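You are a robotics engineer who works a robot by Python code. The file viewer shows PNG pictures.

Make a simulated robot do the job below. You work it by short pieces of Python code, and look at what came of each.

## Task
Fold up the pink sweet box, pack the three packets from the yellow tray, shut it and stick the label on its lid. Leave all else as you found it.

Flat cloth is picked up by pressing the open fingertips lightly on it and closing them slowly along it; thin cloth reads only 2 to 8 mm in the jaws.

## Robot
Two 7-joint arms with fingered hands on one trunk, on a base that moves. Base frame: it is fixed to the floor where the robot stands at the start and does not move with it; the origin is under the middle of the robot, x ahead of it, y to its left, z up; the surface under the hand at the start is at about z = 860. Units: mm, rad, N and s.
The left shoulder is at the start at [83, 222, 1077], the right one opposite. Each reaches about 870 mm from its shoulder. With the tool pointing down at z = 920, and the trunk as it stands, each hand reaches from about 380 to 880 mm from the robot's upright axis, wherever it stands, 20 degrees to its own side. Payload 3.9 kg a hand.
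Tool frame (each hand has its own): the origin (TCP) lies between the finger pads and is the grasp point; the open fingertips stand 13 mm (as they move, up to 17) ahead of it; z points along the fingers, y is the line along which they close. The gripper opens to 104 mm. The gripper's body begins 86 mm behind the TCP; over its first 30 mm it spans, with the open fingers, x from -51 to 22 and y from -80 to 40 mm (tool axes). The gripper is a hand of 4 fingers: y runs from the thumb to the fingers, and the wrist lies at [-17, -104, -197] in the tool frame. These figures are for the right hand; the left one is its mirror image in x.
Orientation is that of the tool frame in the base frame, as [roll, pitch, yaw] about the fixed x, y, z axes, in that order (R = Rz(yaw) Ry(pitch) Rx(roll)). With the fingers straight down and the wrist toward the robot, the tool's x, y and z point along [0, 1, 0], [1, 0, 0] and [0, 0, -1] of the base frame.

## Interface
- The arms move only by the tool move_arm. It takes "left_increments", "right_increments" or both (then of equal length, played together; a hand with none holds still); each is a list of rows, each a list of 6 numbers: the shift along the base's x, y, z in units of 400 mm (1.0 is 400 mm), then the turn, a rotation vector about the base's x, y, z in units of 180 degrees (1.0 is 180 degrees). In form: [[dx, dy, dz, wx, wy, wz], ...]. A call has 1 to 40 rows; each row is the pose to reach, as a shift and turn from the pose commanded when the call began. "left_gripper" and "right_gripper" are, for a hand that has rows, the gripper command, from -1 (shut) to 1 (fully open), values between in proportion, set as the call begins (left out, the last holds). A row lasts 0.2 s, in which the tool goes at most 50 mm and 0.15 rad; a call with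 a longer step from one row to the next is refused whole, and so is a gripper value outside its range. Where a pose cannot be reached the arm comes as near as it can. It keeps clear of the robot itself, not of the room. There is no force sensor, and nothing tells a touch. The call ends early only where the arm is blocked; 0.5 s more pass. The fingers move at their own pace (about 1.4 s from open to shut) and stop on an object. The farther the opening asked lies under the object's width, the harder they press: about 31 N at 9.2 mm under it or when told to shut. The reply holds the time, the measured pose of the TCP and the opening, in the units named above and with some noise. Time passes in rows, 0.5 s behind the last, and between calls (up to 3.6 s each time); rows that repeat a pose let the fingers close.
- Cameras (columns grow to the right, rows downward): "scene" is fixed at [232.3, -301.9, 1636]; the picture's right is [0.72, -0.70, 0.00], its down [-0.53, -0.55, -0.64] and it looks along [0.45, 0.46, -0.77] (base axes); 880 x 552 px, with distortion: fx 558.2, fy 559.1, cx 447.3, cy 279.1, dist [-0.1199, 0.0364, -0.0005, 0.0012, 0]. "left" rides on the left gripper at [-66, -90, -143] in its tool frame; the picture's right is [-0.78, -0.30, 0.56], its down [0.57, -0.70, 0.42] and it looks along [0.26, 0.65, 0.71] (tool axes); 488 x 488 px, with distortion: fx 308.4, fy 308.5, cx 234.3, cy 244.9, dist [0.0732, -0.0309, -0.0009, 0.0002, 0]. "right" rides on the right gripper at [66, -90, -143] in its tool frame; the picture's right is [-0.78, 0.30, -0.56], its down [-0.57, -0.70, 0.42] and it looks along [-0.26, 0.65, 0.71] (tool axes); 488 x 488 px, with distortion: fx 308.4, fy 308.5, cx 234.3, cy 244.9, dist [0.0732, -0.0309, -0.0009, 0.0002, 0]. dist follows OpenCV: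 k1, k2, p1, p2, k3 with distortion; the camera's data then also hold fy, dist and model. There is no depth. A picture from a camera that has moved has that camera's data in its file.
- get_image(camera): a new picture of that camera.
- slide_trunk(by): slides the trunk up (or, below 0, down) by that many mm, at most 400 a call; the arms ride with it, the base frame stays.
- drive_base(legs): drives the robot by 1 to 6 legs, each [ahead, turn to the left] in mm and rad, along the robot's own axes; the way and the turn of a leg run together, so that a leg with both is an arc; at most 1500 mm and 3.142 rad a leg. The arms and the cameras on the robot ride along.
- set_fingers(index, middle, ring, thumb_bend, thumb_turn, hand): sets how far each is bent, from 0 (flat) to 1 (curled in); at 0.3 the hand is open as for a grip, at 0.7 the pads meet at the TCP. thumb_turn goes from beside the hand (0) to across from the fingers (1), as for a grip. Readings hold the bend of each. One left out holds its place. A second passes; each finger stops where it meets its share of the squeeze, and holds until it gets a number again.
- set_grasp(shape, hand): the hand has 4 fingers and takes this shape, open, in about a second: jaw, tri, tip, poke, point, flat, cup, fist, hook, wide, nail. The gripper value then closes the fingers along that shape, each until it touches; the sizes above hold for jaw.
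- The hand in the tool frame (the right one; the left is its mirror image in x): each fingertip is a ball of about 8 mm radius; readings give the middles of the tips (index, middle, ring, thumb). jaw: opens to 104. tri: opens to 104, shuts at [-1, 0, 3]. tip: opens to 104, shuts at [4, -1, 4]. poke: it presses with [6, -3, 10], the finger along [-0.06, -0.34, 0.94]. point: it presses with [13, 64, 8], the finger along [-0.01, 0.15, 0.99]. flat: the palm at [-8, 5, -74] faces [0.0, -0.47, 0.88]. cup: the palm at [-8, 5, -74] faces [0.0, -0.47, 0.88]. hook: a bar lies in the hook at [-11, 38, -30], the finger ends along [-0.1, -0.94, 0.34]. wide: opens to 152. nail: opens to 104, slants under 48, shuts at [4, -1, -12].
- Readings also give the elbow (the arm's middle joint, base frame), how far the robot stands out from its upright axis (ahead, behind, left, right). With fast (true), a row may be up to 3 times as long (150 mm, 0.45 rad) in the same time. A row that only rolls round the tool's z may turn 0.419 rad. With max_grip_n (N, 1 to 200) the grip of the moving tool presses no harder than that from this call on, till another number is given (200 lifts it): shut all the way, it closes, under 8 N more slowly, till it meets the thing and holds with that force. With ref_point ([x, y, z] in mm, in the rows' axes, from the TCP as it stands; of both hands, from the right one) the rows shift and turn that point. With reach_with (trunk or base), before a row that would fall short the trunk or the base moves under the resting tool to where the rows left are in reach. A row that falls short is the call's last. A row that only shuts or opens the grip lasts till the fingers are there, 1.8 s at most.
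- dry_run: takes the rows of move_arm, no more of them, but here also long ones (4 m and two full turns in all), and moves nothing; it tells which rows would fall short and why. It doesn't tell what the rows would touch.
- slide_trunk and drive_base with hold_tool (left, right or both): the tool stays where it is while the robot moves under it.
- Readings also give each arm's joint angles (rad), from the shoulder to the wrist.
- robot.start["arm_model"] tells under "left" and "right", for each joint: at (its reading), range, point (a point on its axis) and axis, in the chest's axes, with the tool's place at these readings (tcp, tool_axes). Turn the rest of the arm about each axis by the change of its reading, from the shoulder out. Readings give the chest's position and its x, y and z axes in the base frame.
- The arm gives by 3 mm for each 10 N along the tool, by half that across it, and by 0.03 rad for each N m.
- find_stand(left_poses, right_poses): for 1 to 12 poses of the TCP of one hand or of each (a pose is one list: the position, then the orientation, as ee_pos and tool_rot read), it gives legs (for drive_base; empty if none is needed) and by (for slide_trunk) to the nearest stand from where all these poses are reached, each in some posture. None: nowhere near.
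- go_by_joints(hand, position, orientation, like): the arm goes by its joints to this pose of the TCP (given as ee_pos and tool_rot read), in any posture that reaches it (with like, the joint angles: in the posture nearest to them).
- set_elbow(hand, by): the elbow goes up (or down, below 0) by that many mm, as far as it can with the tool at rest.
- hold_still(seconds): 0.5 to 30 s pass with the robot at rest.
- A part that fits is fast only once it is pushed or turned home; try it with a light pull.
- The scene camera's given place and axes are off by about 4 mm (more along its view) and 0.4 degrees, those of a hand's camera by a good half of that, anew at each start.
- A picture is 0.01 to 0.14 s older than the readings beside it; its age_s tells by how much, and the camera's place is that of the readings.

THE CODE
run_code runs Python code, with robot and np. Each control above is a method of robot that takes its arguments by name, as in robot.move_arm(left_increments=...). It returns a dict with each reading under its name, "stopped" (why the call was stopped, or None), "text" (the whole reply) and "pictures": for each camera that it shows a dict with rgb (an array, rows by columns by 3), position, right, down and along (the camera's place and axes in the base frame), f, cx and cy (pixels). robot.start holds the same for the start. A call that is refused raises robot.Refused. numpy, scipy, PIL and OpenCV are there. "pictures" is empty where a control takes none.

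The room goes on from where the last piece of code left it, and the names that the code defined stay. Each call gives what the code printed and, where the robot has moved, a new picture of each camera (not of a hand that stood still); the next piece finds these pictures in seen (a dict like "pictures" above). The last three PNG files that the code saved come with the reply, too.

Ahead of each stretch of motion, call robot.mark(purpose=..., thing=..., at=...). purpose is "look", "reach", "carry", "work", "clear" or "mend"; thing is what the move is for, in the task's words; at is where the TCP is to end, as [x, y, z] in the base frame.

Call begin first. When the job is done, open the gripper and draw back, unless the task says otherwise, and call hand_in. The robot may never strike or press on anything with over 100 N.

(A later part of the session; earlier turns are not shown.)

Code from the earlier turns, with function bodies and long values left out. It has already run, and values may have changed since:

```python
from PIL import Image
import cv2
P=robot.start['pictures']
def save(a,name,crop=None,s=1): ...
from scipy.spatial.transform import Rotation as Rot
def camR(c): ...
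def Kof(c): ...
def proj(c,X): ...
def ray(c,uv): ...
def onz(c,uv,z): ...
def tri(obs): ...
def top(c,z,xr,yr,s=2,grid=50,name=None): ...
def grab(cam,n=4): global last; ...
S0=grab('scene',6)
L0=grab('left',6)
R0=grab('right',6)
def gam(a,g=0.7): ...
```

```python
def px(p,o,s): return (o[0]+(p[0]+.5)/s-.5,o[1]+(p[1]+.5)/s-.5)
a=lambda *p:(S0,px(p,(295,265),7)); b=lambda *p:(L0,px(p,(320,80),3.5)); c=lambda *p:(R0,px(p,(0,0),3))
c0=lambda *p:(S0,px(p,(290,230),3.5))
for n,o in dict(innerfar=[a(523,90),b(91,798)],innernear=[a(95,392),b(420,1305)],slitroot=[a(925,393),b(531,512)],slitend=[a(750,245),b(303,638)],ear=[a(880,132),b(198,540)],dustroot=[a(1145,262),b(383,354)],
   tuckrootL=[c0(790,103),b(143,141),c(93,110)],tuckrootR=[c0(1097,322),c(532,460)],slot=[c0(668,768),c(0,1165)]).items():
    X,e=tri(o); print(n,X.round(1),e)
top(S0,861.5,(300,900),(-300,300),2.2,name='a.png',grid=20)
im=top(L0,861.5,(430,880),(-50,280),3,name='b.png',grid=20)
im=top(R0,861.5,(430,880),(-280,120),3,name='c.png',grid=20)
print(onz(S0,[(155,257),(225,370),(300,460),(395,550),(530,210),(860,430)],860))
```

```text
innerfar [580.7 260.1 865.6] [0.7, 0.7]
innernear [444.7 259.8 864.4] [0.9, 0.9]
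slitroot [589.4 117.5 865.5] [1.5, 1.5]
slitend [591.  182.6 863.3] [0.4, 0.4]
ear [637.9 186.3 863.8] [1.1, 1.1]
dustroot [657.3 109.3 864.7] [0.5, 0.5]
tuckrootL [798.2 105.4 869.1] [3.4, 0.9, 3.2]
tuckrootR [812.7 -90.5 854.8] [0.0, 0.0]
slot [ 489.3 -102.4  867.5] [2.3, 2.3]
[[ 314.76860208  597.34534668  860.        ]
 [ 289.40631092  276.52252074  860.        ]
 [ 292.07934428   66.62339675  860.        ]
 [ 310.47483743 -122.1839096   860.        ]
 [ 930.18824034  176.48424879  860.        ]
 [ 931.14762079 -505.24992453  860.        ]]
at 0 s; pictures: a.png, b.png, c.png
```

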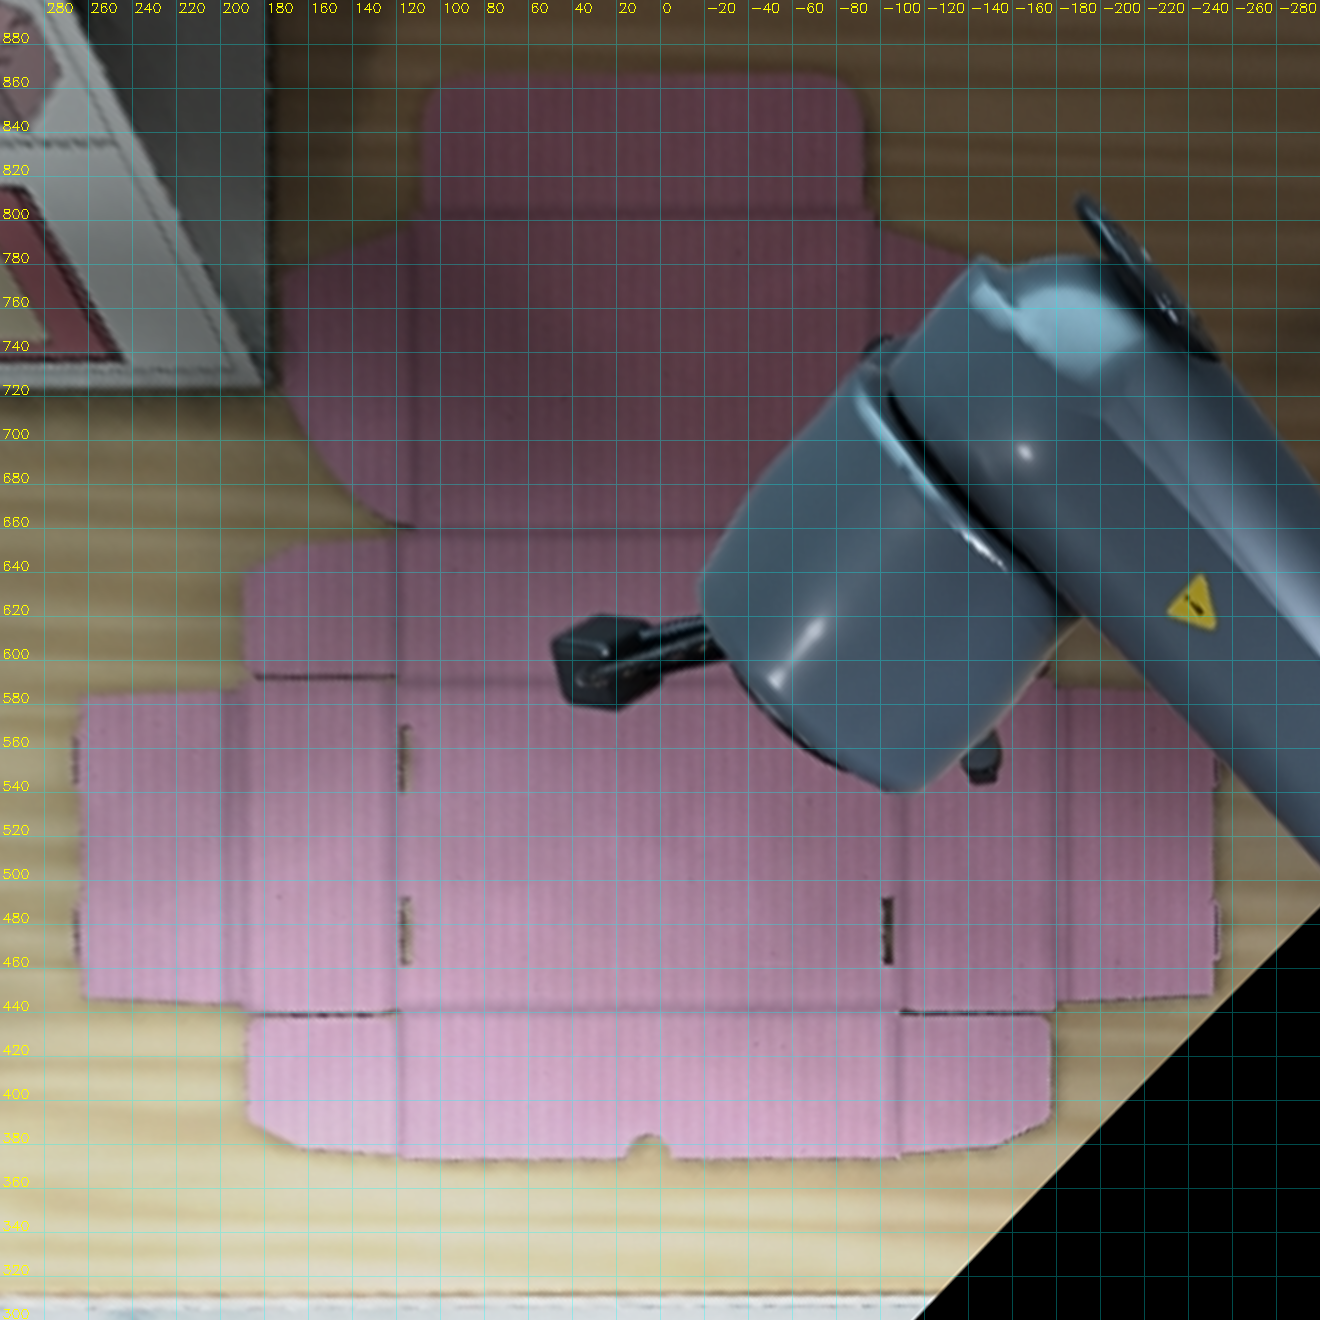

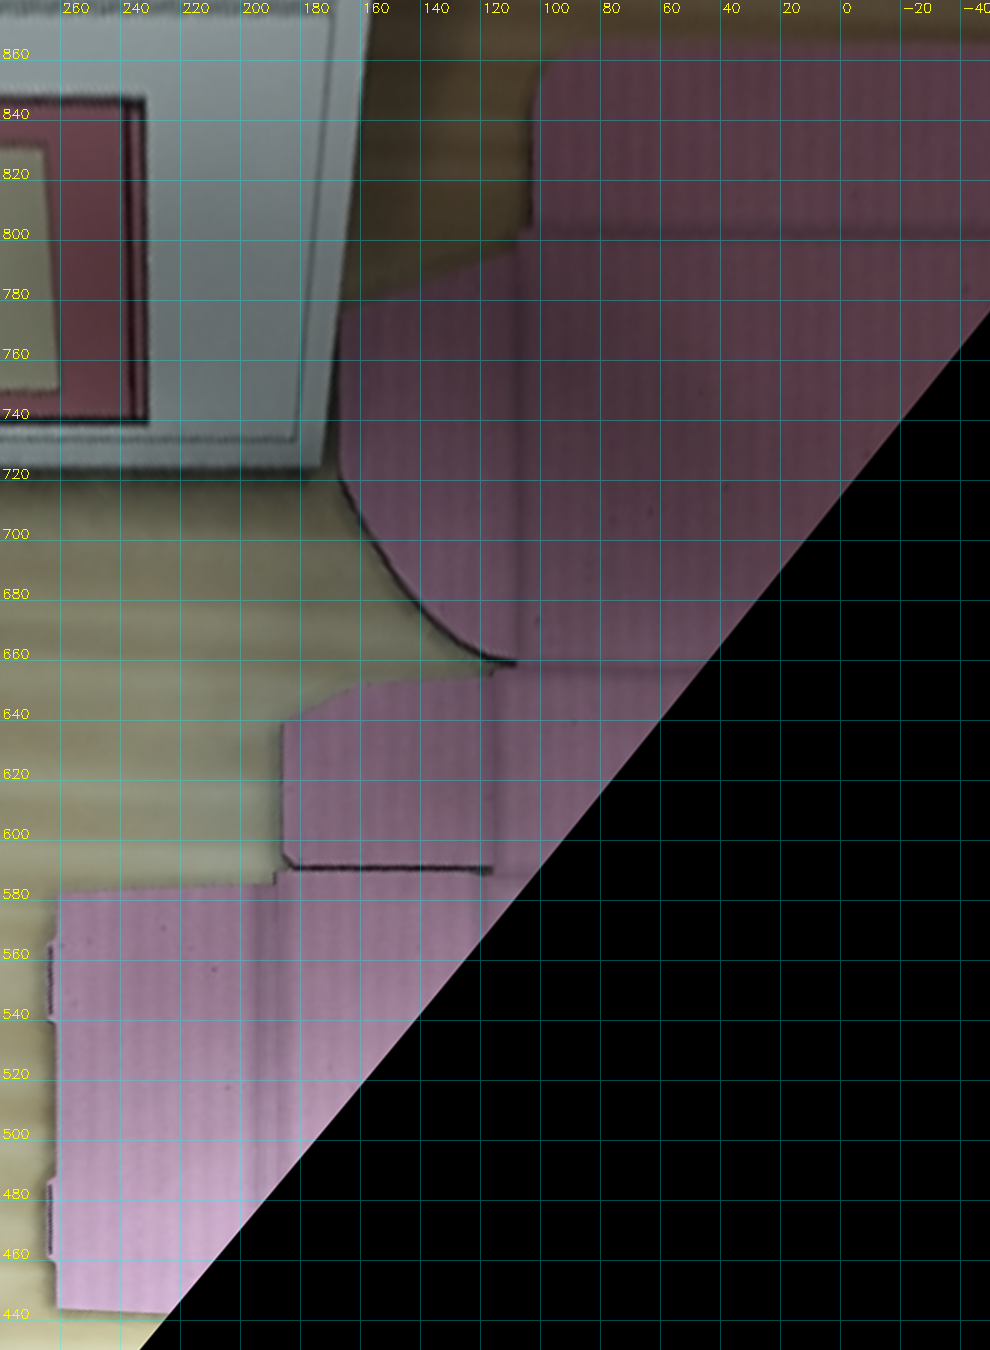

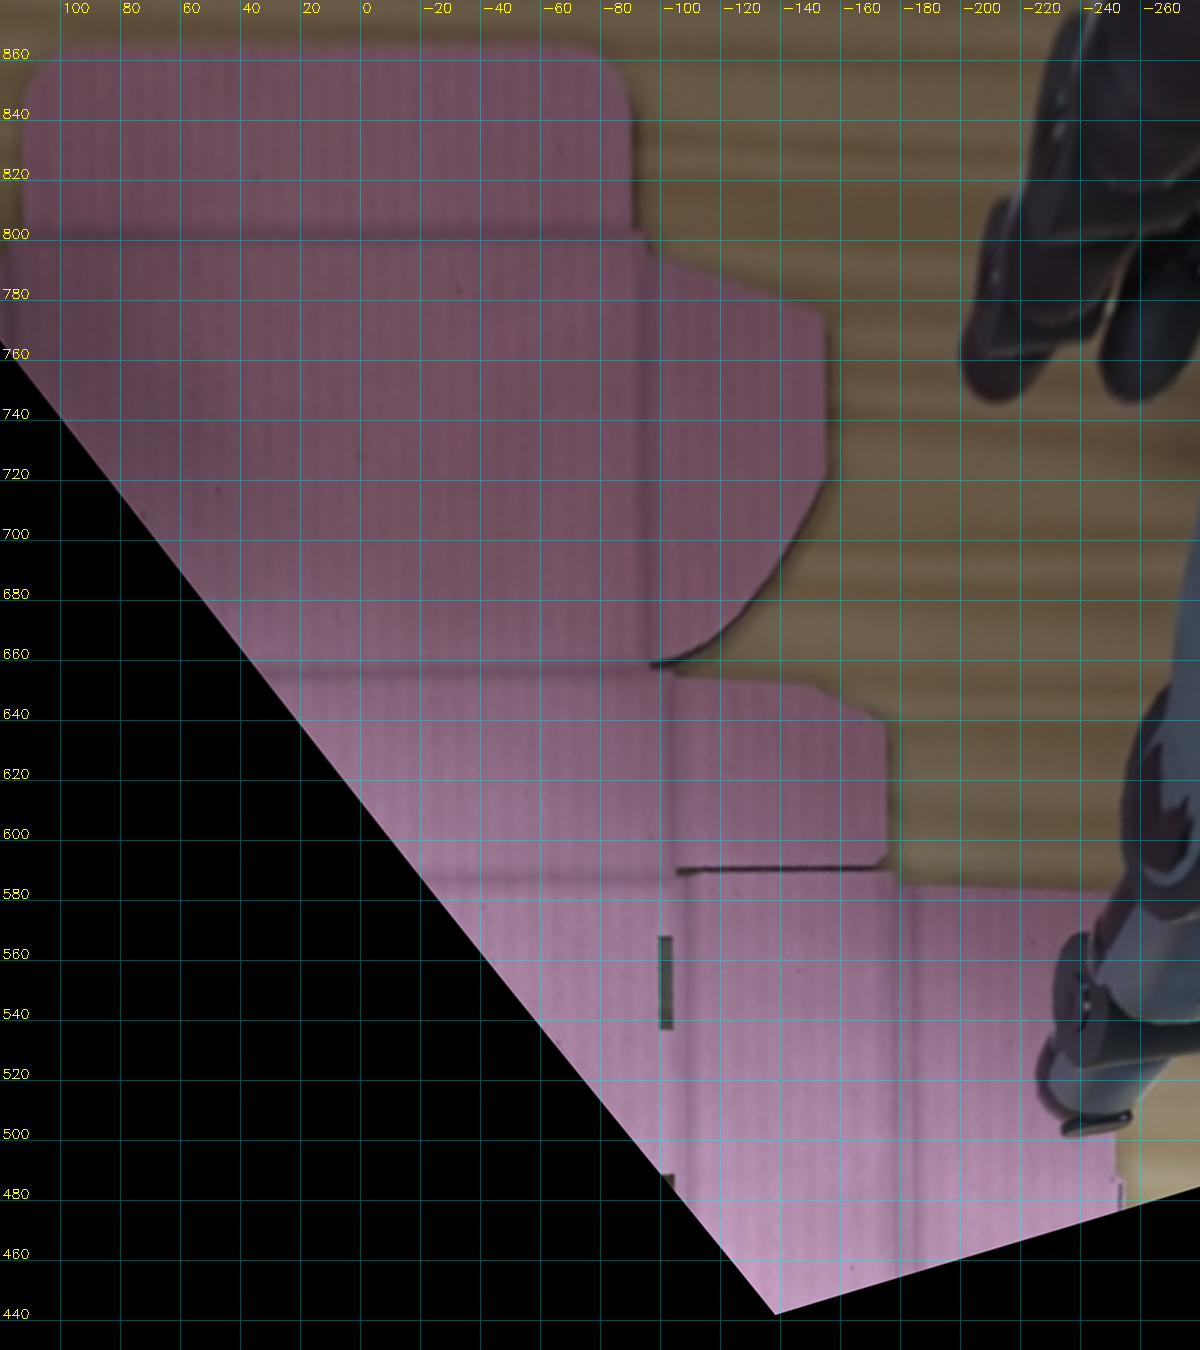

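```python
save(gam(S0['rgb']),'a.png',(230,100,390,245),8)
save(gam(R0['rgb'],0.55),'b.png',(150,150,350,470),4)
save(gam(L0['rgb'],0.55),'c.png',(110,150,330,470),4)
AM=robot.start['arm_model']
def fk(h,q,pts=False):
    m=AM[h];R=np.eye(3);t=np.zeros(3);PP=[];AX=[]
    for i in range(7):
        ax=np.array(m['axis'][i]);ax=ax/np.linalg.norm(ax);p=np.array(m['point'][i])
        PP.append(R@p+t);AX.append(R@ax)
        Ri=Rot.from_rotvec(ax*(q[i]-m['at'][i])).as_matrix()
        t=R@(p-Ri@p)+t;R=R@Ri
    T=np.array(m['tool_axes']).T;u,s,vt=np.linalg.svd(T);T=u@vt
    out=(R@np.array(m['tcp'])+t,R@T)
    return out+(np.array(PP),np.array(AX)) if pts else out
st=robot.start
print(fk('right',st['right_joint angles']))
import inspect
print([m for m in dir(robot) if not m.startswith('_')])
```

```text
(array([ 553.26368129, -177.52663327,  -56.78374831]), array([[-5.68351520e-04,  9.99999775e-01,  3.55900712e-04],
       [ 9.99999656e-01,  5.68136564e-04,  6.03788850e-04],
       [ 6.03586514e-04,  3.56243754e-04, -9.99999754e-01]]))
['Refused', 'start']
at 0 s; pictures: a.png, b.png, c.png
```

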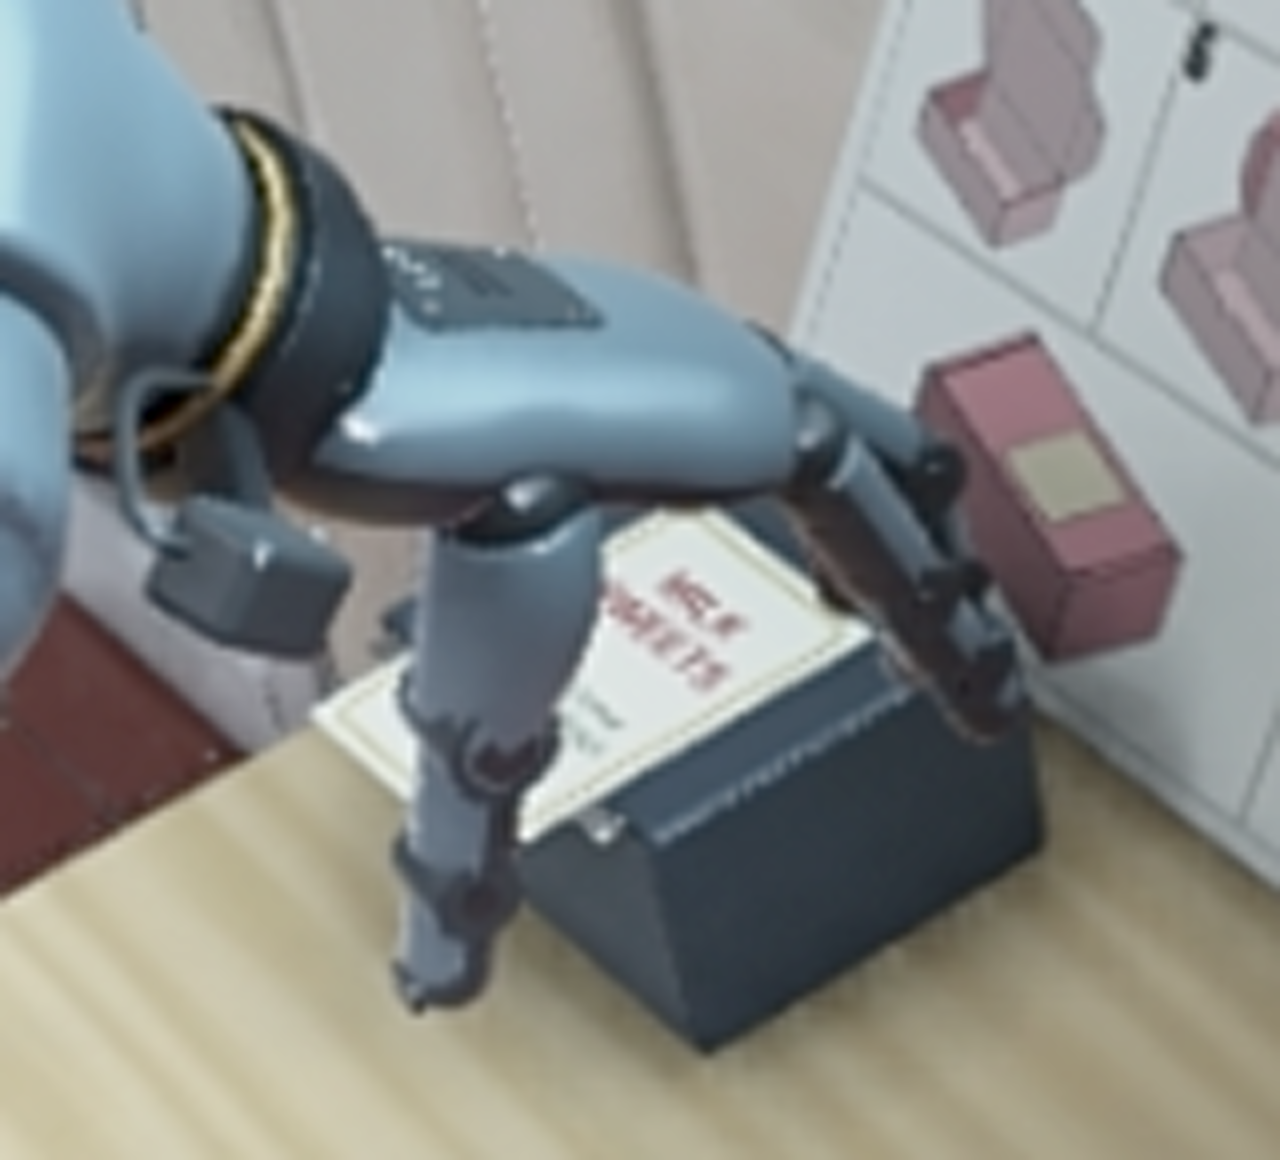

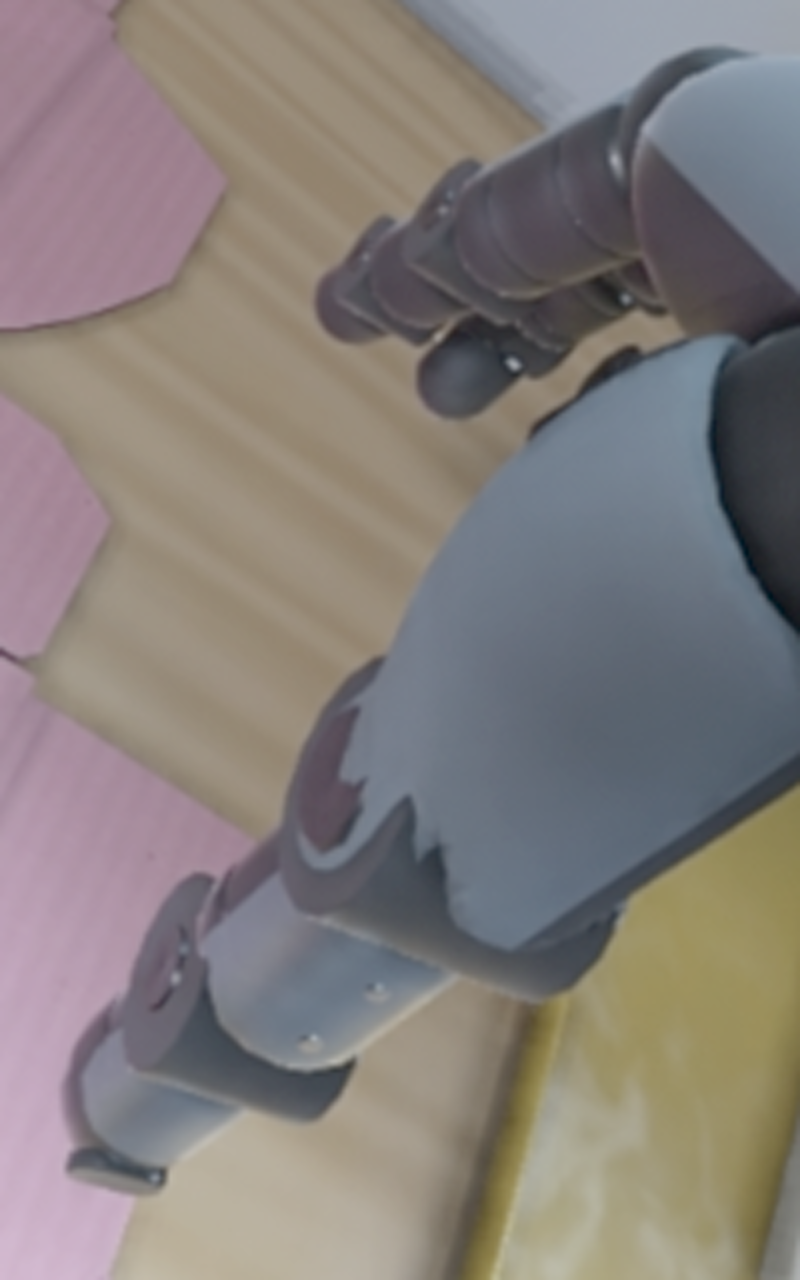

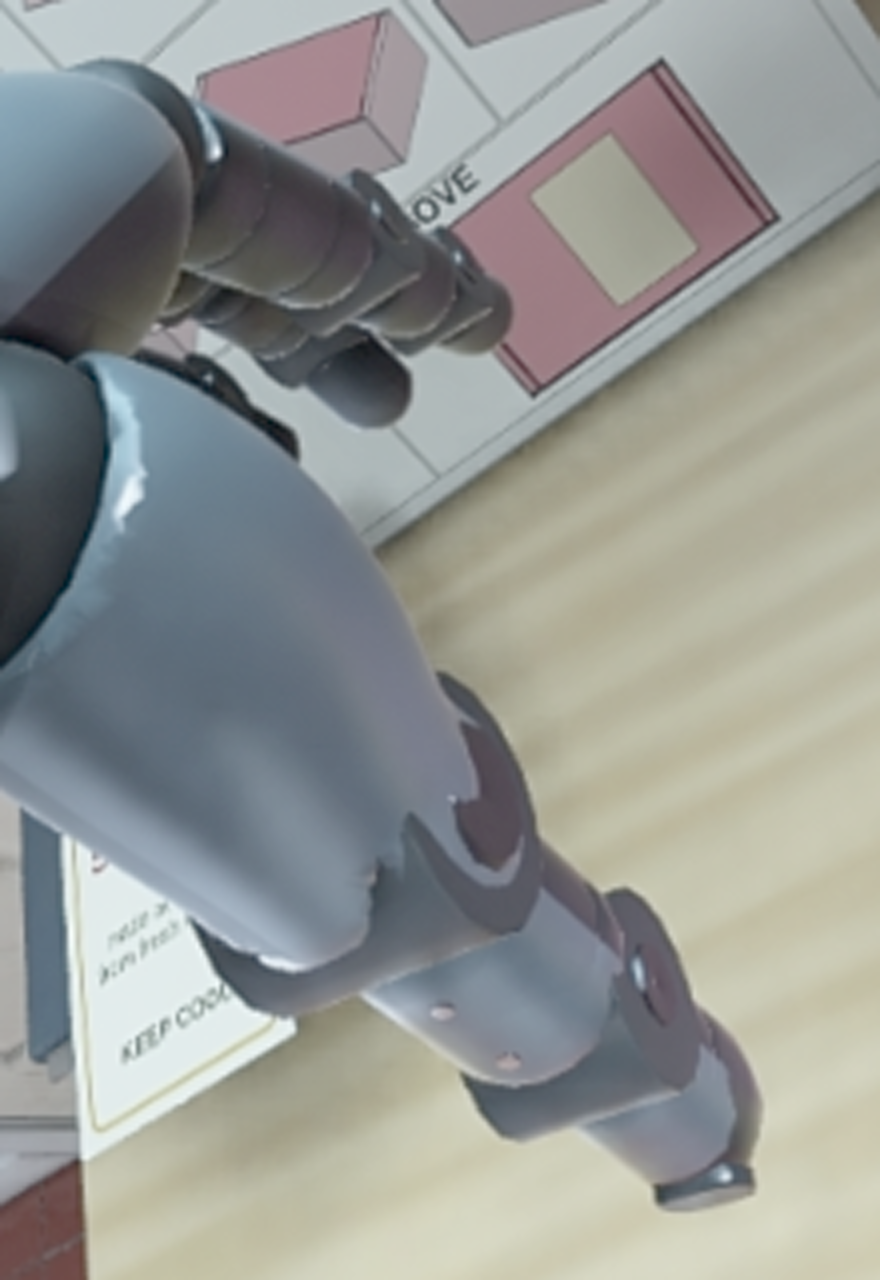

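```python
def Rof(r,h): return Rot.from_euler('xyz',r[h+'_tool_rot']).as_matrix()
def totool(r,h,X): return (np.array(X)-np.array(r[h+'_ee_pos']))@Rof(r,h)
def tobase(r,h,X): return np.array(X,float)@Rof(r,h).T+np.array(r[h+'_ee_pos'])
a=lambda *p:(S0,px(p,(230,100),8)); b=lambda *p:(L0,px(p,(110,150),4))
for n,o in dict(tmcp=[a(500,765),b(490,800)],tip=[a(475,900),b(650,985)],nail=[a(418,1000),b(752,1180)],imcp=[a(815,435),b(205,135)],ipip=[a(935,590),b(385,215)],idip=[a(965,685),b(462,265)],itip=[a(990,712),b(480,315)],tbase=[a(530,505),b(-30,480)]).items():
    X,e=tri(o); print(n,totool(st,'left',X).round(1),e)
print(proj(S0,tobase(st,'left',st['left_fingertips'])),( proj(S0,tobase(st,'left',st['left_fingertips']))-[230,100])*8)
print((proj(L0,tobase(st,'left',st['left_fingertips']))-[110,150])*4)
print((proj(R0,tobase(st,'right',st['right_fingertips']))-[150,150])*4)
# label and stand
for n,o in dict(labNL=[a(312,712),b(88,1162)],labNR=[a(525,838),b(296,1028)]).items():
    X,e=tri(o); print(n,X.round(1),e)
print(onz(S0,[px(p,(230,100),8) for p in [(708,1052),(1043,848),(520,905)]],861))
```

```text
tmcp [-15.1 -45.6 -50.8] [1.0, 1.0]
tip [ -8.9 -55.2 -19.5] [0.2, 0.2]
nail [ -3.7 -70.   -0.4] [0.4, 0.4]
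imcp [-18.   27.2 -79.4] [3.8, 3.8]
ipip [-19.8  45.  -38.5] [0.6, 0.6]
idip [-21.1  47.7 -17.1] [1.4, 1.4]
itip [-13.2  56.8   1.5] [0.3, 0.3]
tbase [-11.6 -27.7 -98. ] [2.1, 2.1]
[[353.72123377 188.13813117]
 [345.83630987 181.47297893]
 [336.53894237 172.73879503]
 [285.99304747 220.88425888]] [[989.76987013 705.10504939]
 [926.69047893 651.78383144]
 [852.31153897 581.91036026]
 [447.94437972 967.07407103]]
[[ 475.51310432  316.91415954]
 [ 379.50492908  387.0989234 ]
 [ 267.58434381  453.61323329]
 [ 693.49562001 1083.92468505]]
[[ 359.69375116  309.80235352]
 [ 460.84079419  387.44861638]
 [ 570.44802437  456.55261572]
 [ 151.70866784 1073.09774247]]
labNL [551.1 524.1 932.2] [0.7, 0.7]
labNR [554.3 440.8 939.8] [5.4, 5.4]
[[585.71067028 426.74119702 861.        ]
 [690.40117663 426.38663846 861.        ]
 [581.85819537 504.00164553 861.        ]]
at 0 s; pictures: none, as the robot has not moved
```

```python
from scipy.optimize import least_squares
R0d=np.array([[0,1,0],[1,0,0],[0,0,-1.]]).T
def RR(yaw=0,pitch=0,roll=0):
    "yaw: heading of tool y (deg, left +); pitch>0: fingers point forward (wrist lower); roll about heading axis (+: fingers point to the left of heading)"
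    return Rot.from_euler('ZXY',[yaw,roll,-pitch],degrees=True).as_matrix()@R0d
CH=np.array(st['chest position'])
def ik(h,p,R,q0,ch=None,w=0.02):
    ch=CH if ch is None else ch
    rg=np.array(AM[h]['range']); q0=np.clip(q0,rg[:,0]+.02,rg[:,1]-.02)
    def f(q):
        a,b=fk(h,q); return np.r_[(a+ch-p)/100,Rot.from_matrix(b@R.T).as_rotvec(),w*(q-q0)]
    s=least_squares(f,q0,bounds=(rg[:,0]+.01,rg[:,1]-.01)); e=f(s.x)
    return s.x,np.linalg.norm(e[:3])*100,np.degrees(np.linalg.norm(e[3:6]))
cur=dict(st)
cmd={h:(np.array(st[h+'_ee_pos']),RR()) for h in('left','right')}
def rows_of(h,poses):
    p0,Rc=cmd[h]
    return [list(np.r_[(np.array(p)-p0)/400,Rot.from_matrix(R@Rc.T).as_rotvec()/np.pi]) for p,R in poses]
def dry(h,poses):
    r=robot.dry_run(**{h+'_increments':rows_of(h,poses)}); return r['text']
print(RR(0,30).round(2))
for yaw,pit in [(0,20),(0,35),(30,35),(45,35)]:
    R=RR(yaw,pit); p=np.array([368,-60,871])-R@np.array([0,-25,-3])
    q,e1,e2=ik('right',p,R,st['right_joint angles']); print(yaw,pit,q.round(2),round(e1,1),round(e2,1)); print(dry('right',[(p,R)]))
for yaw,pit in [(90,0),(90,35)]:
    R=RR(yaw,pit); p=np.array([515,-260,871])-R@np.array([0,-25,-3])
    q,e1,e2=ik('right',p,R,st['right_joint angles']); print(yaw,pit,q.round(2),round(e1,1),round(e2,1)); print(dry('right',[(p,R)]))
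for yaw,pit in [(-90,0),(-90,35),(-60,20)]:
    R=RR(yaw,pit); p=np.array([530,80,871])
    q,e1,e2=ik('left',p,R,st['left_joint angles']); print(yaw,pit,q.round(2),round(e1,1),round(e2,1)); print(dry('left',[(p,R)]))
```

```text
[[ 0.    0.87  0.5 ]
 [ 1.    0.    0.  ]
 [ 0.    0.5  -0.87]]
0 20 [ 2.57  0.59 -2.13  2.5  -2.16  1.15 -0.56] 0.8 0.9
every row is in reach
right fingertips at the last pose, as now bent (base frame): [[449.0, -48.0, 895.0], [450.0, -71.0, 895.0], [448.0, -95.0, 898.0], [336.0, -60.0, 856.0]]
0 35 [ 2.67  0.17 -2.09  2.5  -2.15  1.39 -0.13] 0.6 0.7
right hand would fall short: row 1 (row 1: joint 1, 4 at its end (1 is at the shoulder); short by 71.0 mm and 0.192 rad; the last pose is in reach with the trunk moved by 50.0 mm; with reach_with the robot looks for a place from which the rows are in reach)
right fingertips at the last pose, as now bent (base frame): [[440.0, -48.0, 915.0], [442.0, -71.0, 915.0], [439.0, -95.0, 918.0], [342.0, -60.0, 849.0]]
30 35 [-0.21  0.97 -0.13  2.5  -2.24  0.56 -2.99] 10.1 12.4
right hand would fall short: row 1 (row 1: joint 4 at its end (1 is at the shoulder); short by 91.0 mm and 0.297 rad; the last pose is in reach with the trunk moved by 50.0 mm; with reach_with the robot looks for a place from which the rows are in reach)
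right fingertips at the last pose, as now bent (base frame): [[425.0, -14.0, 915.0], [437.0, -33.0, 915.0], [447.0, -55.0, 918.0], [345.0, -74.0, 849.0]]
45 35 [-0.1   1.19 -0.19  2.5  -2.15  0.45 -2.99] 2.3 2.8
right hand would fall short: row 1 (row 1: joint 4, 7 at its end (1 is at the shoulder); short by 49.0 mm and 0.192 rad; another posture of the arm reaches the last pose; with reach_with the robot looks for a place from which the rows are in reach)
right fingertips at the last pose, as now bent (base frame): [[411.0, -1.0, 915.0], [428.0, -16.0, 915.0], [443.0, -35.0, 918.0], [349.0, -79.0, 849.0]]
90 0 [ 2.3   1.51 -2.56  2.15 -2.11  0.25 -2.99] 23.2 43.4
right hand would fall short: row 1 (row 1: joint 7 at its end (1 is at the shoulder); short by 108.0 mm and 1.047 rad; another posture of the arm reaches the last pose; with reach_with the robot looks for a place from which the rows are in reach)
right fingertips at the last pose, as now bent (base frame): [[503.0, -176.0, 866.0], [526.0, -175.0, 865.0], [550.0, -176.0, 869.0], [515.0, -295.0, 868.0]]
90 35 [ 1.79  1.37 -2.21  1.44 -2.85 -1.29 -2.01] 0.0 0.1
right hand would fall short: row 1 (row 1: joint 7 at its end (1 is at the shoulder); short by 103.0 mm and 1.134 rad; another posture of the arm reaches the last pose; with reach_with the robot looks for a place from which the rows are in reach)
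right fingertips at the last pose, as now bent (base frame): [[503.0, -188.0, 915.0], [526.0, -187.0, 915.0], [550.0, -190.0, 918.0], [515.0, -287.0, 849.0]]
-90 0 [ 0.71  0.68 -0.42  1.9   1.46 -1.59 -0.59] 0.0 0.0
every row is in reach
left fingertips at the last pose, as now bent (base frame): [[518.0, 21.0, 868.0], [541.0, 20.0, 867.0], [565.0, 20.0, 871.0], [530.0, 140.0, 870.0]]
-90 35 [ 0.42  0.44 -0.03  1.82  1.69 -1.51 -0.91] 0.0 0.1
every row is in reach
left fingertips at the last pose, as now bent (base frame): [[518.0, 30.0, 902.0], [541.0, 29.0, 902.0], [565.0, 31.0, 906.0], [530.0, 129.0, 836.0]]
-60 20 [ 0.36  0.83 -0.35  2.21  1.2  -1.04 -0.18] 0.0 0.0
every row is in reach
left fingertips at the last pose, as now bent (base frame): [[547.0, 25.0, 888.0], [568.0, 36.0, 888.0], [588.0, 49.0, 892.0], [502.0, 129.0, 850.0]]
at 0 s; pictures: scene
```

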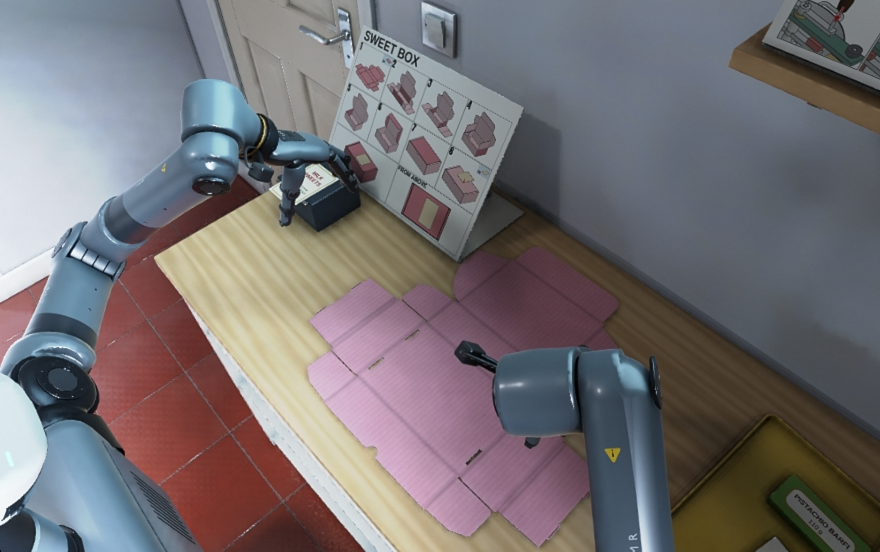

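```python
def ikbest(h,p,R,ch,q0=None,elb=0.5):
    rg=np.array(AM[h]['range']); mid=rg.mean(1); half=(rg[:,1]-rg[:,0])/2
    q0=np.array([0.6,0.8,-0.2,1.9,1.3,-1.4,0.]) if q0 is None else np.array(q0)
    def f(q):
        a,b=fk(h,q); return np.r_[(a+ch-p)/20,3*Rot.from_matrix(b@R.T).as_rotvec(),0.02*(q-q0),0.1*((q-mid)/half)**5]
    s=least_squares(f,q0,bounds=(rg[:,0]+.01,rg[:,1]-.01)); e=f(s.x)
    return s.x,np.linalg.norm(e[:3])*20,np.degrees(np.linalg.norm(e[3:6])/3),np.min(np.minimum(s.x-rg[:,0],rg[:,1]-s.x))
keys=[('front0',(385,-60,880),0,30),('front30',(385,-50,880),30,30),('front45',(385,-50,880),45,30),('frontup',(490,-50,930),30,30),('side',(515,-235,880),90,30),('lid',(750,-135,880),90,30),('lid2',(830,-80,880),70,20),('in',(515,-80,900),90,-20),('pk1',(770,-500,880),0,0),('pk2',(600,-470,880),80,0),('pk3',(430,-470,880),0,0),('put',(515,0,880),90,0),('close',(450,-30,950),0,20)]
for dz in (0,100,200,300):
    print('dz',dz)
    for n,p,y,pi in keys:
        q,e1,e2,m=ikbest('right',np.array(p),RR(y,pi),CH+[0,0,dz]); el=fk('right',q,True)[2][3]+CH+[0,0,dz]
        print('  ',n,q.round(2),round(e1),round(e2),'margin',round(m,2),el.round())
```

```text
dz 0
   front0 [ 2.17  0.27 -2.03  2.5   1.24 -2.    2.91] 9 29 margin 0.01 [ 332. -135. 1238.]
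   front30 [-0.82 -0.39 -1.16  2.5  -0.85 -1.06 -0.32] 6 19 margin 0.01 [-87. -69. 875.]
   front45 [ 0.   -0.39 -0.17  2.5   0.5  -2.   -0.5 ] 12 23 margin 0.01 [ 100. -108.  807.]
   frontup [ 0.06  0.01 -0.45  2.49  0.06 -1.37 -0.  ] 0 0 margin 0.02 [ 114. -212.  785.]
   side [ 0.37  0.95 -0.02  1.69  2.13 -1.53 -1.11] 0 0 margin 0.48 [ 187. -450.  930.]
   lid [ 1.3   0.42 -0.12  0.36  1.58 -1.46 -1.52] 3 11 margin 0.33 [ 375. -263. 1050.]
   lid2 [ 1.38  0.32 -0.45  0.36  1.58 -0.95 -1.2 ] 5 15 margin 0.33 [ 379. -221. 1059.]
   in [ 1.28  0.99 -1.03  1.94  1.7  -1.42 -0.38] 0 0 margin 0.58 [ 323. -392. 1083.]
   pk1 [ 1.33  0.84 -1.01  0.38  1.54 -0.95 -0.26] 0 1 margin 0.34 [ 347. -354. 1080.]
   pk2 [ 1.07  1.2  -0.77  0.85  2.03 -1.66 -1.47] 0 0 margin 0.34 [ 271. -446. 1074.]
   pk3 [-0.39  0.99  0.59  2.26  1.1  -1.37  0.21] 0 0 margin 0.25 [   4. -471.  935.]
   put [ 0.96  0.78 -0.75  1.92  1.56 -1.31 -0.41] 0 0 margin 0.59 [ 318. -370.  987.]
   close [ 0.23 -0.15 -0.79  2.35 -0.67 -1.79  0.45] 0 0 margin 0.17 [ 152. -156.  801.]
dz 100
   front0 [-0.39  0.44 -0.97  2.33 -1.05 -1.06  1.09] 0 0 margin 0.18 [ -34. -318.  916.]
   front30 [-0.16  0.98 -0.93  2.46 -0.61 -0.69  1.14] 0 0 margin 0.06 [  46. -451.  993.]
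   front45 [ 0.15  1.31 -1.06  2.4  -0.67 -0.39  1.5 ] 0 0 margin 0.11 [ 113. -495. 1077.]
   frontup [-0.04  0.55 -0.62  2.38  0.01 -0.88  0.44] 0 0 margin 0.13 [  83. -359.  916.]
   side [ 0.31  0.87 -0.12  1.57  2.04 -1.5  -1.32] 0 0 margin 0.51 [ 180. -435. 1003.]
   lid [ 1.17  0.37 -0.16  0.36  1.58 -1.31 -1.66] 5 16 margin 0.32 [ 366. -260. 1108.]
   lid2 [ 1.24  0.26 -0.47  0.36  1.58 -0.76 -1.31] 7 20 margin 0.33 [ 371. -216. 1113.]
   in [ 1.04  0.9  -1.03  1.91  1.46 -1.36 -0.42] 0 0 margin 0.6 [ 314. -389. 1114.]
   pk1 [ 1.18  0.78 -1.04  0.37  1.57 -0.73 -0.27] 1 4 margin 0.33 [ 344. -350. 1133.]
   pk2 [ 0.93  1.04 -0.65  0.74  1.88 -1.59 -1.6 ] 0 0 margin 0.41 [ 281. -429. 1123.]
   pk3 [-0.37  0.73  0.41  2.19  0.85 -1.28  0.06] 0 0 margin 0.32 [  -4. -422.  973.]
   put [ 0.78  0.68 -0.8   1.86  1.38 -1.24 -0.53] 0 0 margin 0.66 [ 293. -359. 1029.]
   close [-0.04  0.05 -0.87  2.3  -0.69 -1.47  0.64] 0 0 margin 0.22 [  77. -215.  882.]
dz 200
   front0 [-0.13  0.67 -1.15  2.07 -1.07 -1.14  1.59] 0 0 margin 0.45 [  42. -381. 1030.]
   front30 [-0.55  0.45 -0.7   2.19 -0.38 -0.34  0.4 ] 0 0 margin 0.33 [ -73. -320. 1036.]
   front45 [-0.34  0.77 -0.76  2.22  0.01 -0.27  0.29] 0 0 margin 0.29 [  -6. -406. 1059.]
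   frontup [-0.23  0.35 -0.6   2.16 -0.01 -0.61  0.19] 0 0 margin 0.35 [  24. -306.  997.]
   side [ 0.33  0.75 -0.23  1.33  1.96 -1.48 -1.55] 0 0 margin 0.52 [ 189. -409. 1081.]
   lid [ 1.05  0.31 -0.22  0.36  1.58 -1.08 -1.78] 8 25 margin 0.32 [ 353. -252. 1167.]
   lid2 [ 1.11  0.19 -0.56  0.36  1.59 -0.46 -1.38] 15 29 margin 0.33 [ 355. -204. 1168.]
   in [ 0.84  0.76 -1.04  1.79  1.24 -1.3  -0.5 ] 0 0 margin 0.71 [ 296. -372. 1147.]
   pk1 [ 1.04  0.69 -1.21  0.36  1.58 -0.38 -0.13] 6 12 margin 0.33 [ 333. -340. 1182.]
   pk2 [ 0.94  0.79 -0.46  0.37  1.59 -1.51 -1.84] 1 3 margin 0.33 [ 313. -379. 1190.]
   pk3 [-0.36  0.57  0.28  2.02  0.7  -1.11 -0.08] 0 0 margin 0.49 [  -7. -382. 1041.]
   put [ 0.63  0.56 -0.83  1.69  1.24 -1.16 -0.69] 0 0 margin 0.82 [ 267. -337. 1083.]
   close [-0.08  0.3  -0.92  2.15 -0.69 -1.26  0.97] 0 0 margin 0.37 [  63. -286.  988.]
dz 300
   front0 [-0.01  0.64 -1.28  1.72 -1.14 -1.12  1.91] 0 0 margin 0.79 [  76. -372. 1123.]
   front30 [-0.6   0.2  -0.59  1.95  0.22 -0.19 -0.37] 0 0 margin 0.55 [ -82. -251. 1123.]
   front45 [-0.39  0.53 -0.67  2.    0.67 -0.22 -0.54] 0 0 margin 0.52 [ -25. -349. 1127.]
   frontup [-0.3   0.19 -0.53  1.9   0.14 -0.39 -0.13] 0 0 margin 0.59 [   4. -260. 1091.]
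   side [ 0.46  0.59 -0.29  0.87  1.88 -1.51 -1.85] 0 0 margin 0.49 [ 229. -363. 1169.]
   lid [ 0.93  0.23 -0.31  0.36  1.58 -0.74 -1.89] 15 37 margin 0.32 [ 334. -237. 1228.]
   lid2 [ 1.04  0.14 -1.39  0.36  1.58  0.04 -0.69] 46 40 margin 0.33 [ 333. -189. 1229.]
   in [ 0.68  0.59 -1.03  1.56  1.06 -1.21 -0.65] 0 0 margin 0.8 [ 273. -339. 1191.]
   pk1 [ 0.9   0.56 -1.34  0.27  1.59  0.   -0.08] 35 22 margin 0.23 [ 314. -317. 1228.]
   pk2 [ 0.81  0.7  -0.48  0.36  1.58 -1.2  -1.94] 4 12 margin 0.33 [ 300. -367. 1248.]
   pk3 [-0.34  0.55  0.13  1.77  0.66 -0.84 -0.13] 0 0 margin 0.74 [  -2. -376. 1135.]
   put [ 0.55  0.41 -0.85  1.42  1.18 -1.05 -0.9 ] 0 0 margin 0.81 [ 250. -302. 1153.]
   close [-0.01  0.44 -1.03  1.9  -0.74 -1.11  1.33] 0 0 margin 0.61 [  81. -324. 1100.]
at 0 s; pictures: none, as the robot has not moved
```

```python
def upd(r,resync=()):
    global cur
    cur=r
    for h in resync: cmd[h]=(np.array(r[h+'_ee_pos']),Rof(r,h))
    return r
def eul(R): return list(Rot.from_matrix(R).as_euler('xyz'))
def show(hs=('left','right')):
    r=cur
    print('t',r['t'],'stopped',r['stopped'],'chest',r['chest position'])
    for h in hs:
        dp=np.array(r[h+'_ee_pos'])-cmd[h][0]; dr=Rot.from_matrix(Rof(r,h)@cmd[h][1].T).as_rotvec()
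        print(h,r[h+'_ee_pos'],'err',dp.round(1),dr.round(3),'gap',r[h+'_finger_gap'],r[h+'_shape'],'q',np.round(r[h+'_joint angles'],2).tolist())
        print('    tips',r[h+'_fingertips'],'bend',r[h+'_bend'])
        print('    base',tobase(r,h,r[h+'_fingertips']).round(1).tolist())
robot.mark(purpose='reach',thing='front wall of the pink sweet box',at=[390,-55,1000])
r=robot.slide_trunk(by=150); upd(r); print(r['text'])
for h in cmd: cmd[h]=(cmd[h][0]+[0,0,150],cmd[h][1])
r=robot.set_grasp(shape='nail',hand='right'); upd(r); show()
p=np.array([385,-55,1000.]);R=RR(10,25)
q,e1,e2,m=ikbest('right',p,R,np.array(cur['chest position']),[-0.2,0.7,-1,2.3,-0.8,-0.9,1.1]); print(q.round(2),e1,e2,m)
```

```text
t: 2.6
left_ee_pos: [533.2, 289.9, 1212.3]
left_tool_rot: [3.141, 0.0, 1.571]
left_finger_gap: 103.4
left_shape: jaw
left_bend: [0.3, 0.3, 0.3, 0.3, 0.98]
left_fingertips: [[-11.7, 58.5, 3.0], [10.8, 59.9, 3.8], [34.9, 60.0, 0.1], [-0.7, -60.4, 0.6]]
left_joint angles: [0.677, 1.21, -0.056, 2.169, 1.194, -1.768, 0.761]
left_elbow: [217.7, 475.3, 1178.7]
right_ee_pos: [552.9, -176.6, 1163.5]
right_tool_rot: [3.141, 0.0, 1.571]
right_finger_gap: 103.7
right_shape: jaw
right_bend: [0.3, 0.3, 0.3, 0.3, 0.98]
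right_fingertips: [[12.6, 58.8, 2.8], [-11.6, 59.8, 3.9], [-35.3, 59.7, -0.4], [-0.3, -60.0, 1.7]]
right_joint angles: [1.058, 1.225, -0.52, 1.873, -1.948, 1.573, -2.388]
right_elbow: [263.9, -452.3, 1233.6]
trunk travel left (down, up): [-675.0, 265.0]
robot x, y, heading: [-0.1, 0.4, 0.006]
stands out: [631.0, 235.0, 554.0, 529.0]
chest position: [0.7, 1.1, 1222.5]
chest axes: [[1.0, 0.0, -0.0003], [0.0, 1.0, 0.0], [0.0003, 0.0, 1.0]]
t 3.5 stopped None chest [0.4, 1.1, 1222.6]
left [531.5, 290.9, 1211.8] err [-0.9  0.9 -0.8] [ 0.    -0.001  0.   ] gap 103.4 jaw q [0.68, 1.21, -0.06, 2.17, 1.19, -1.77, 0.76]
    tips [[-11.7, 58.5, 3.0], [10.8, 59.9, 3.8], [34.9, 60.0, 0.1], [-0.7, -60.4, 0.6]] bend [0.3, 0.3, 0.3, 0.3, 0.98]
    base [[590.0, 279.2, 1208.8], [591.4, 301.7, 1208.0], [591.5, 325.8, 1211.7], [471.1, 290.2, 1211.2]]
right [552.5, -176.6, 1164.0] err [-0.8  0.6  0.1] [ 0.    -0.001  0.   ] gap 98.2 nail q [1.06, 1.22, -0.52, 1.87, -1.95, 1.57, -2.39]
    tips [[11.8, 57.9, 3.3], [-10.6, -3.4, -40.6], [-29.5, -7.0, -51.0], [-0.3, -60.0, 1.7]] bend [0.32, 0.9, 0.93, 0.3, 0.98]
    base [[610.4, -164.8, 1160.7], [549.1, -187.2, 1204.6], [545.5, -206.1, 1215.0], [492.5, -176.9, 1162.3]]
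[-0.9  -0.28 -1.08  2.5  -0.84 -0.86 -0.03] 0.83612782383657 2.475939271339381 0.010000000000002895
at 3 s; pictures: scene, right, left
```

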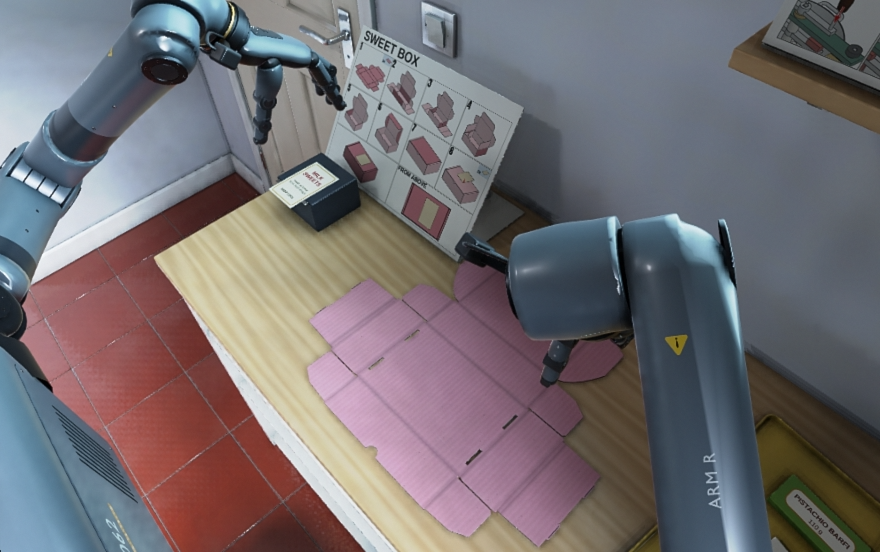

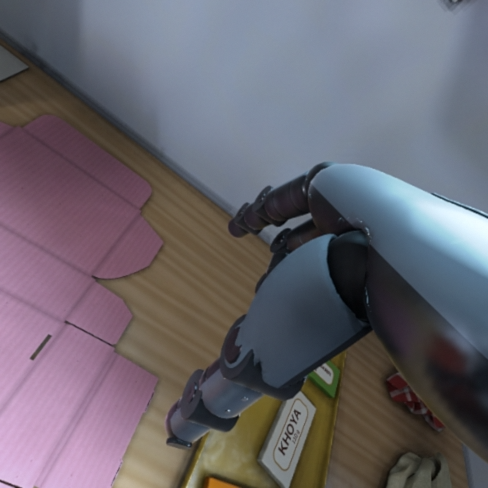

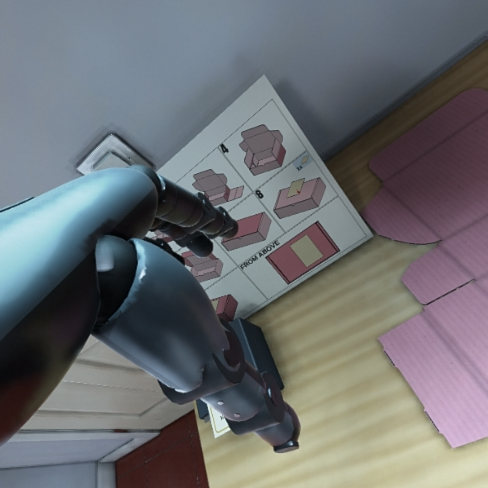

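```python
S1=grab('scene',5);L1=grab('left',4);R1=grab('right',4)
# box model, local: u along base x (0 = base middle), v along base y, z up from the top face
BX=dict(x=514.7,y=5.4,z=862.,yaw=0.)
D=73.7;H=68.5;W=114.5;WE=110.7;WL=102.;LL=146.;WT=99.;TL=63.
def hinge(p,ax,ang):
    T=np.eye(4);R=Rot.from_rotvec(np.array(ax,float)*np.radians(ang)).as_matrix();T[:3,:3]=R;T[:3,3]=np.array(p)-R@np.array(p,float);return T
A0=dict(F=0,B=0,FL=0,FR=0,BL=0,BR=0,L1=0,L2=0,L3=0,R1=0,R2=0,R3=0,lid=0,tuck=0,DL=0,DR=0)
def panels(A=None,bx=None):
    a=dict(A0);a.update(A or {});bx=bx or BX
    T0=np.eye(4);T0[:3,:3]=Rot.from_euler('z',bx['yaw'],degrees=True).as_matrix();T0[:3,3]=[bx['x'],bx['y'],bx['z']]
    o={}
    def add(n,T,pts): o[n]=(np.c_[np.array(pts,float),np.zeros(len(pts)),np.ones(len(pts))]@T.T)[:,:3]
    add('base',T0,[(-D,-W),(-D,W),(D,W),(D,-W)])
    TF=T0@hinge([-D,0,0],[0,1,0],a['F']);TB=T0@hinge([D,0,0],[0,-1,0],a['B'])
    add('F',TF,[(-D,-WE),(-D,WE),(-D-H+1,WE),(-D-H+1,10),(-D-H+8,7),(-D-H+11,0),(-D-H+8,-7),(-D-H+1,-10),(-D-H+1,-WE)])
    add('B',TB,[(D,-WE),(D,WE),(D+H,WE),(D+H,-WE)])
    TLd=TB@hinge([D+H,0,0],[0,-1,0],a['lid']);x0=D+H
    add('lid',TLd,[(x0,-WL),(x0,WL),(x0+LL,WL),(x0+LL,-WL)])
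    x1=x0+LL;TT=TLd@hinge([x1,0,0],[0,-1,0],a['tuck'])
    add('tuck',TT,[(x1,-WT),(x1,WT),(x1+TL-20,WT-1.5),(x1+TL-6,WT-7),(x1+TL,WT-21),(x1+TL,-WT+21),(x1+TL-6,-WT+7),(x1+TL-20,-WT+1.5)])
    for s,n in((1,'L'),(-1,'R')):
        for k,T,g in(('F',TF,-1),('B',TB,1)):
            add(k+n,T@hinge([0,s*WE,0],[s,0,0],a[k+n]),[(g*(D+2.5),s*WE),(g*(D+2.5),s*(WE+66)),(g*(D+6.5),s*(WE+70)),(g*(D+50),s*(WE+70)),(g*(D+63),s*(WE+46)),(g*(D+66),s*WE)])
        T1=T0@hinge([0,s*W,0],[s,0,0],a[n+'1']);y1=W+69
        add(n+'1',T1,[(-D-.7,s*W),(-D-.7,s*y1),(D+.7,s*y1),(D+.7,s*W)])
        T2=T1@hinge([0,s*y1,0],[s,0,0],a[n+'2']);y2=y1+6.5
        add(n+'2',T2,[(-D+2.5,s*y1),(-D+2.5,s*y2),(D-2.5,s*y2),(D-2.5,s*y1)])
        T3=T2@hinge([0,s*y2,0],[s,0,0],a[n+'3']);y3=y2+66.5
        add(n+'3',T3,[(-D+2.5,s*y2),(-D+5,s*y3),(D-5,s*y3),(D-2.5,s*y2)])
        add('D'+n,TLd@hinge([0,s*WL,0],[s,0,0],a['D'+n]),[(x0+2.5,s*WL),(x0+7,s*(WL+14)),(x0+21,s*(WL+31)),(x0+42,s*(WL+47)),(x0+66,s*(WL+59.5)),(x0+119,s*(WL+59.5)),(x0+139,s*WL)])
        for g in(1,-1): add('slot'+n+str(g),T0,[(g*23.5,s*104.7),(g*23.5,s*109.7),(g*54,s*109.7),(g*54,s*104.7)])
    return o
def overlay(c,name,A=None,crop=None,s=2,bx=None,g=0.7,pts=None,only=None):
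    a=gam(c['rgb'],g); crop=crop or (0,0,a.shape[1],a.shape[0])
    a=cv2.resize(a[crop[1]:crop[3],crop[0]:crop[2]],None,fx=s,fy=s,interpolation=cv2.INTER_CUBIC)
    f=lambda X:(proj(c,X)-crop[:2]+.5)*s-.5
    if A is not None:
      for n,p in panels(A,bx).items():
        if only and n not in only: continue
        for i in range(len(p)):
            q=f(np.linspace(p[i],p[(i+1)%len(p)],8))
            if q.min()>-5000: cv2.polylines(a,[np.round(q*16).astype(np.int32)],False,(0,255,0),1,cv2.LINE_AA,4)
    if pts is not None:
        for q in f(pts):
            if q.min()>-5000: cv2.drawMarker(a,(int(round(q[0])),int(round(q[1]))),(255,255,0),cv2.MARKER_CROSS,9,1)
    if name: Image.fromarray(a).save(name)
    return a
overlay(S1,'a.png',{},(290,230,650,552),4)
overlay(R1,'b.png',{},(0,90,200,488),3.5)
overlay(L1,'c.png',{},(340,70,488,470),3.5)
```

```text
at 3 s; pictures: a.png, b.png, c.png
```

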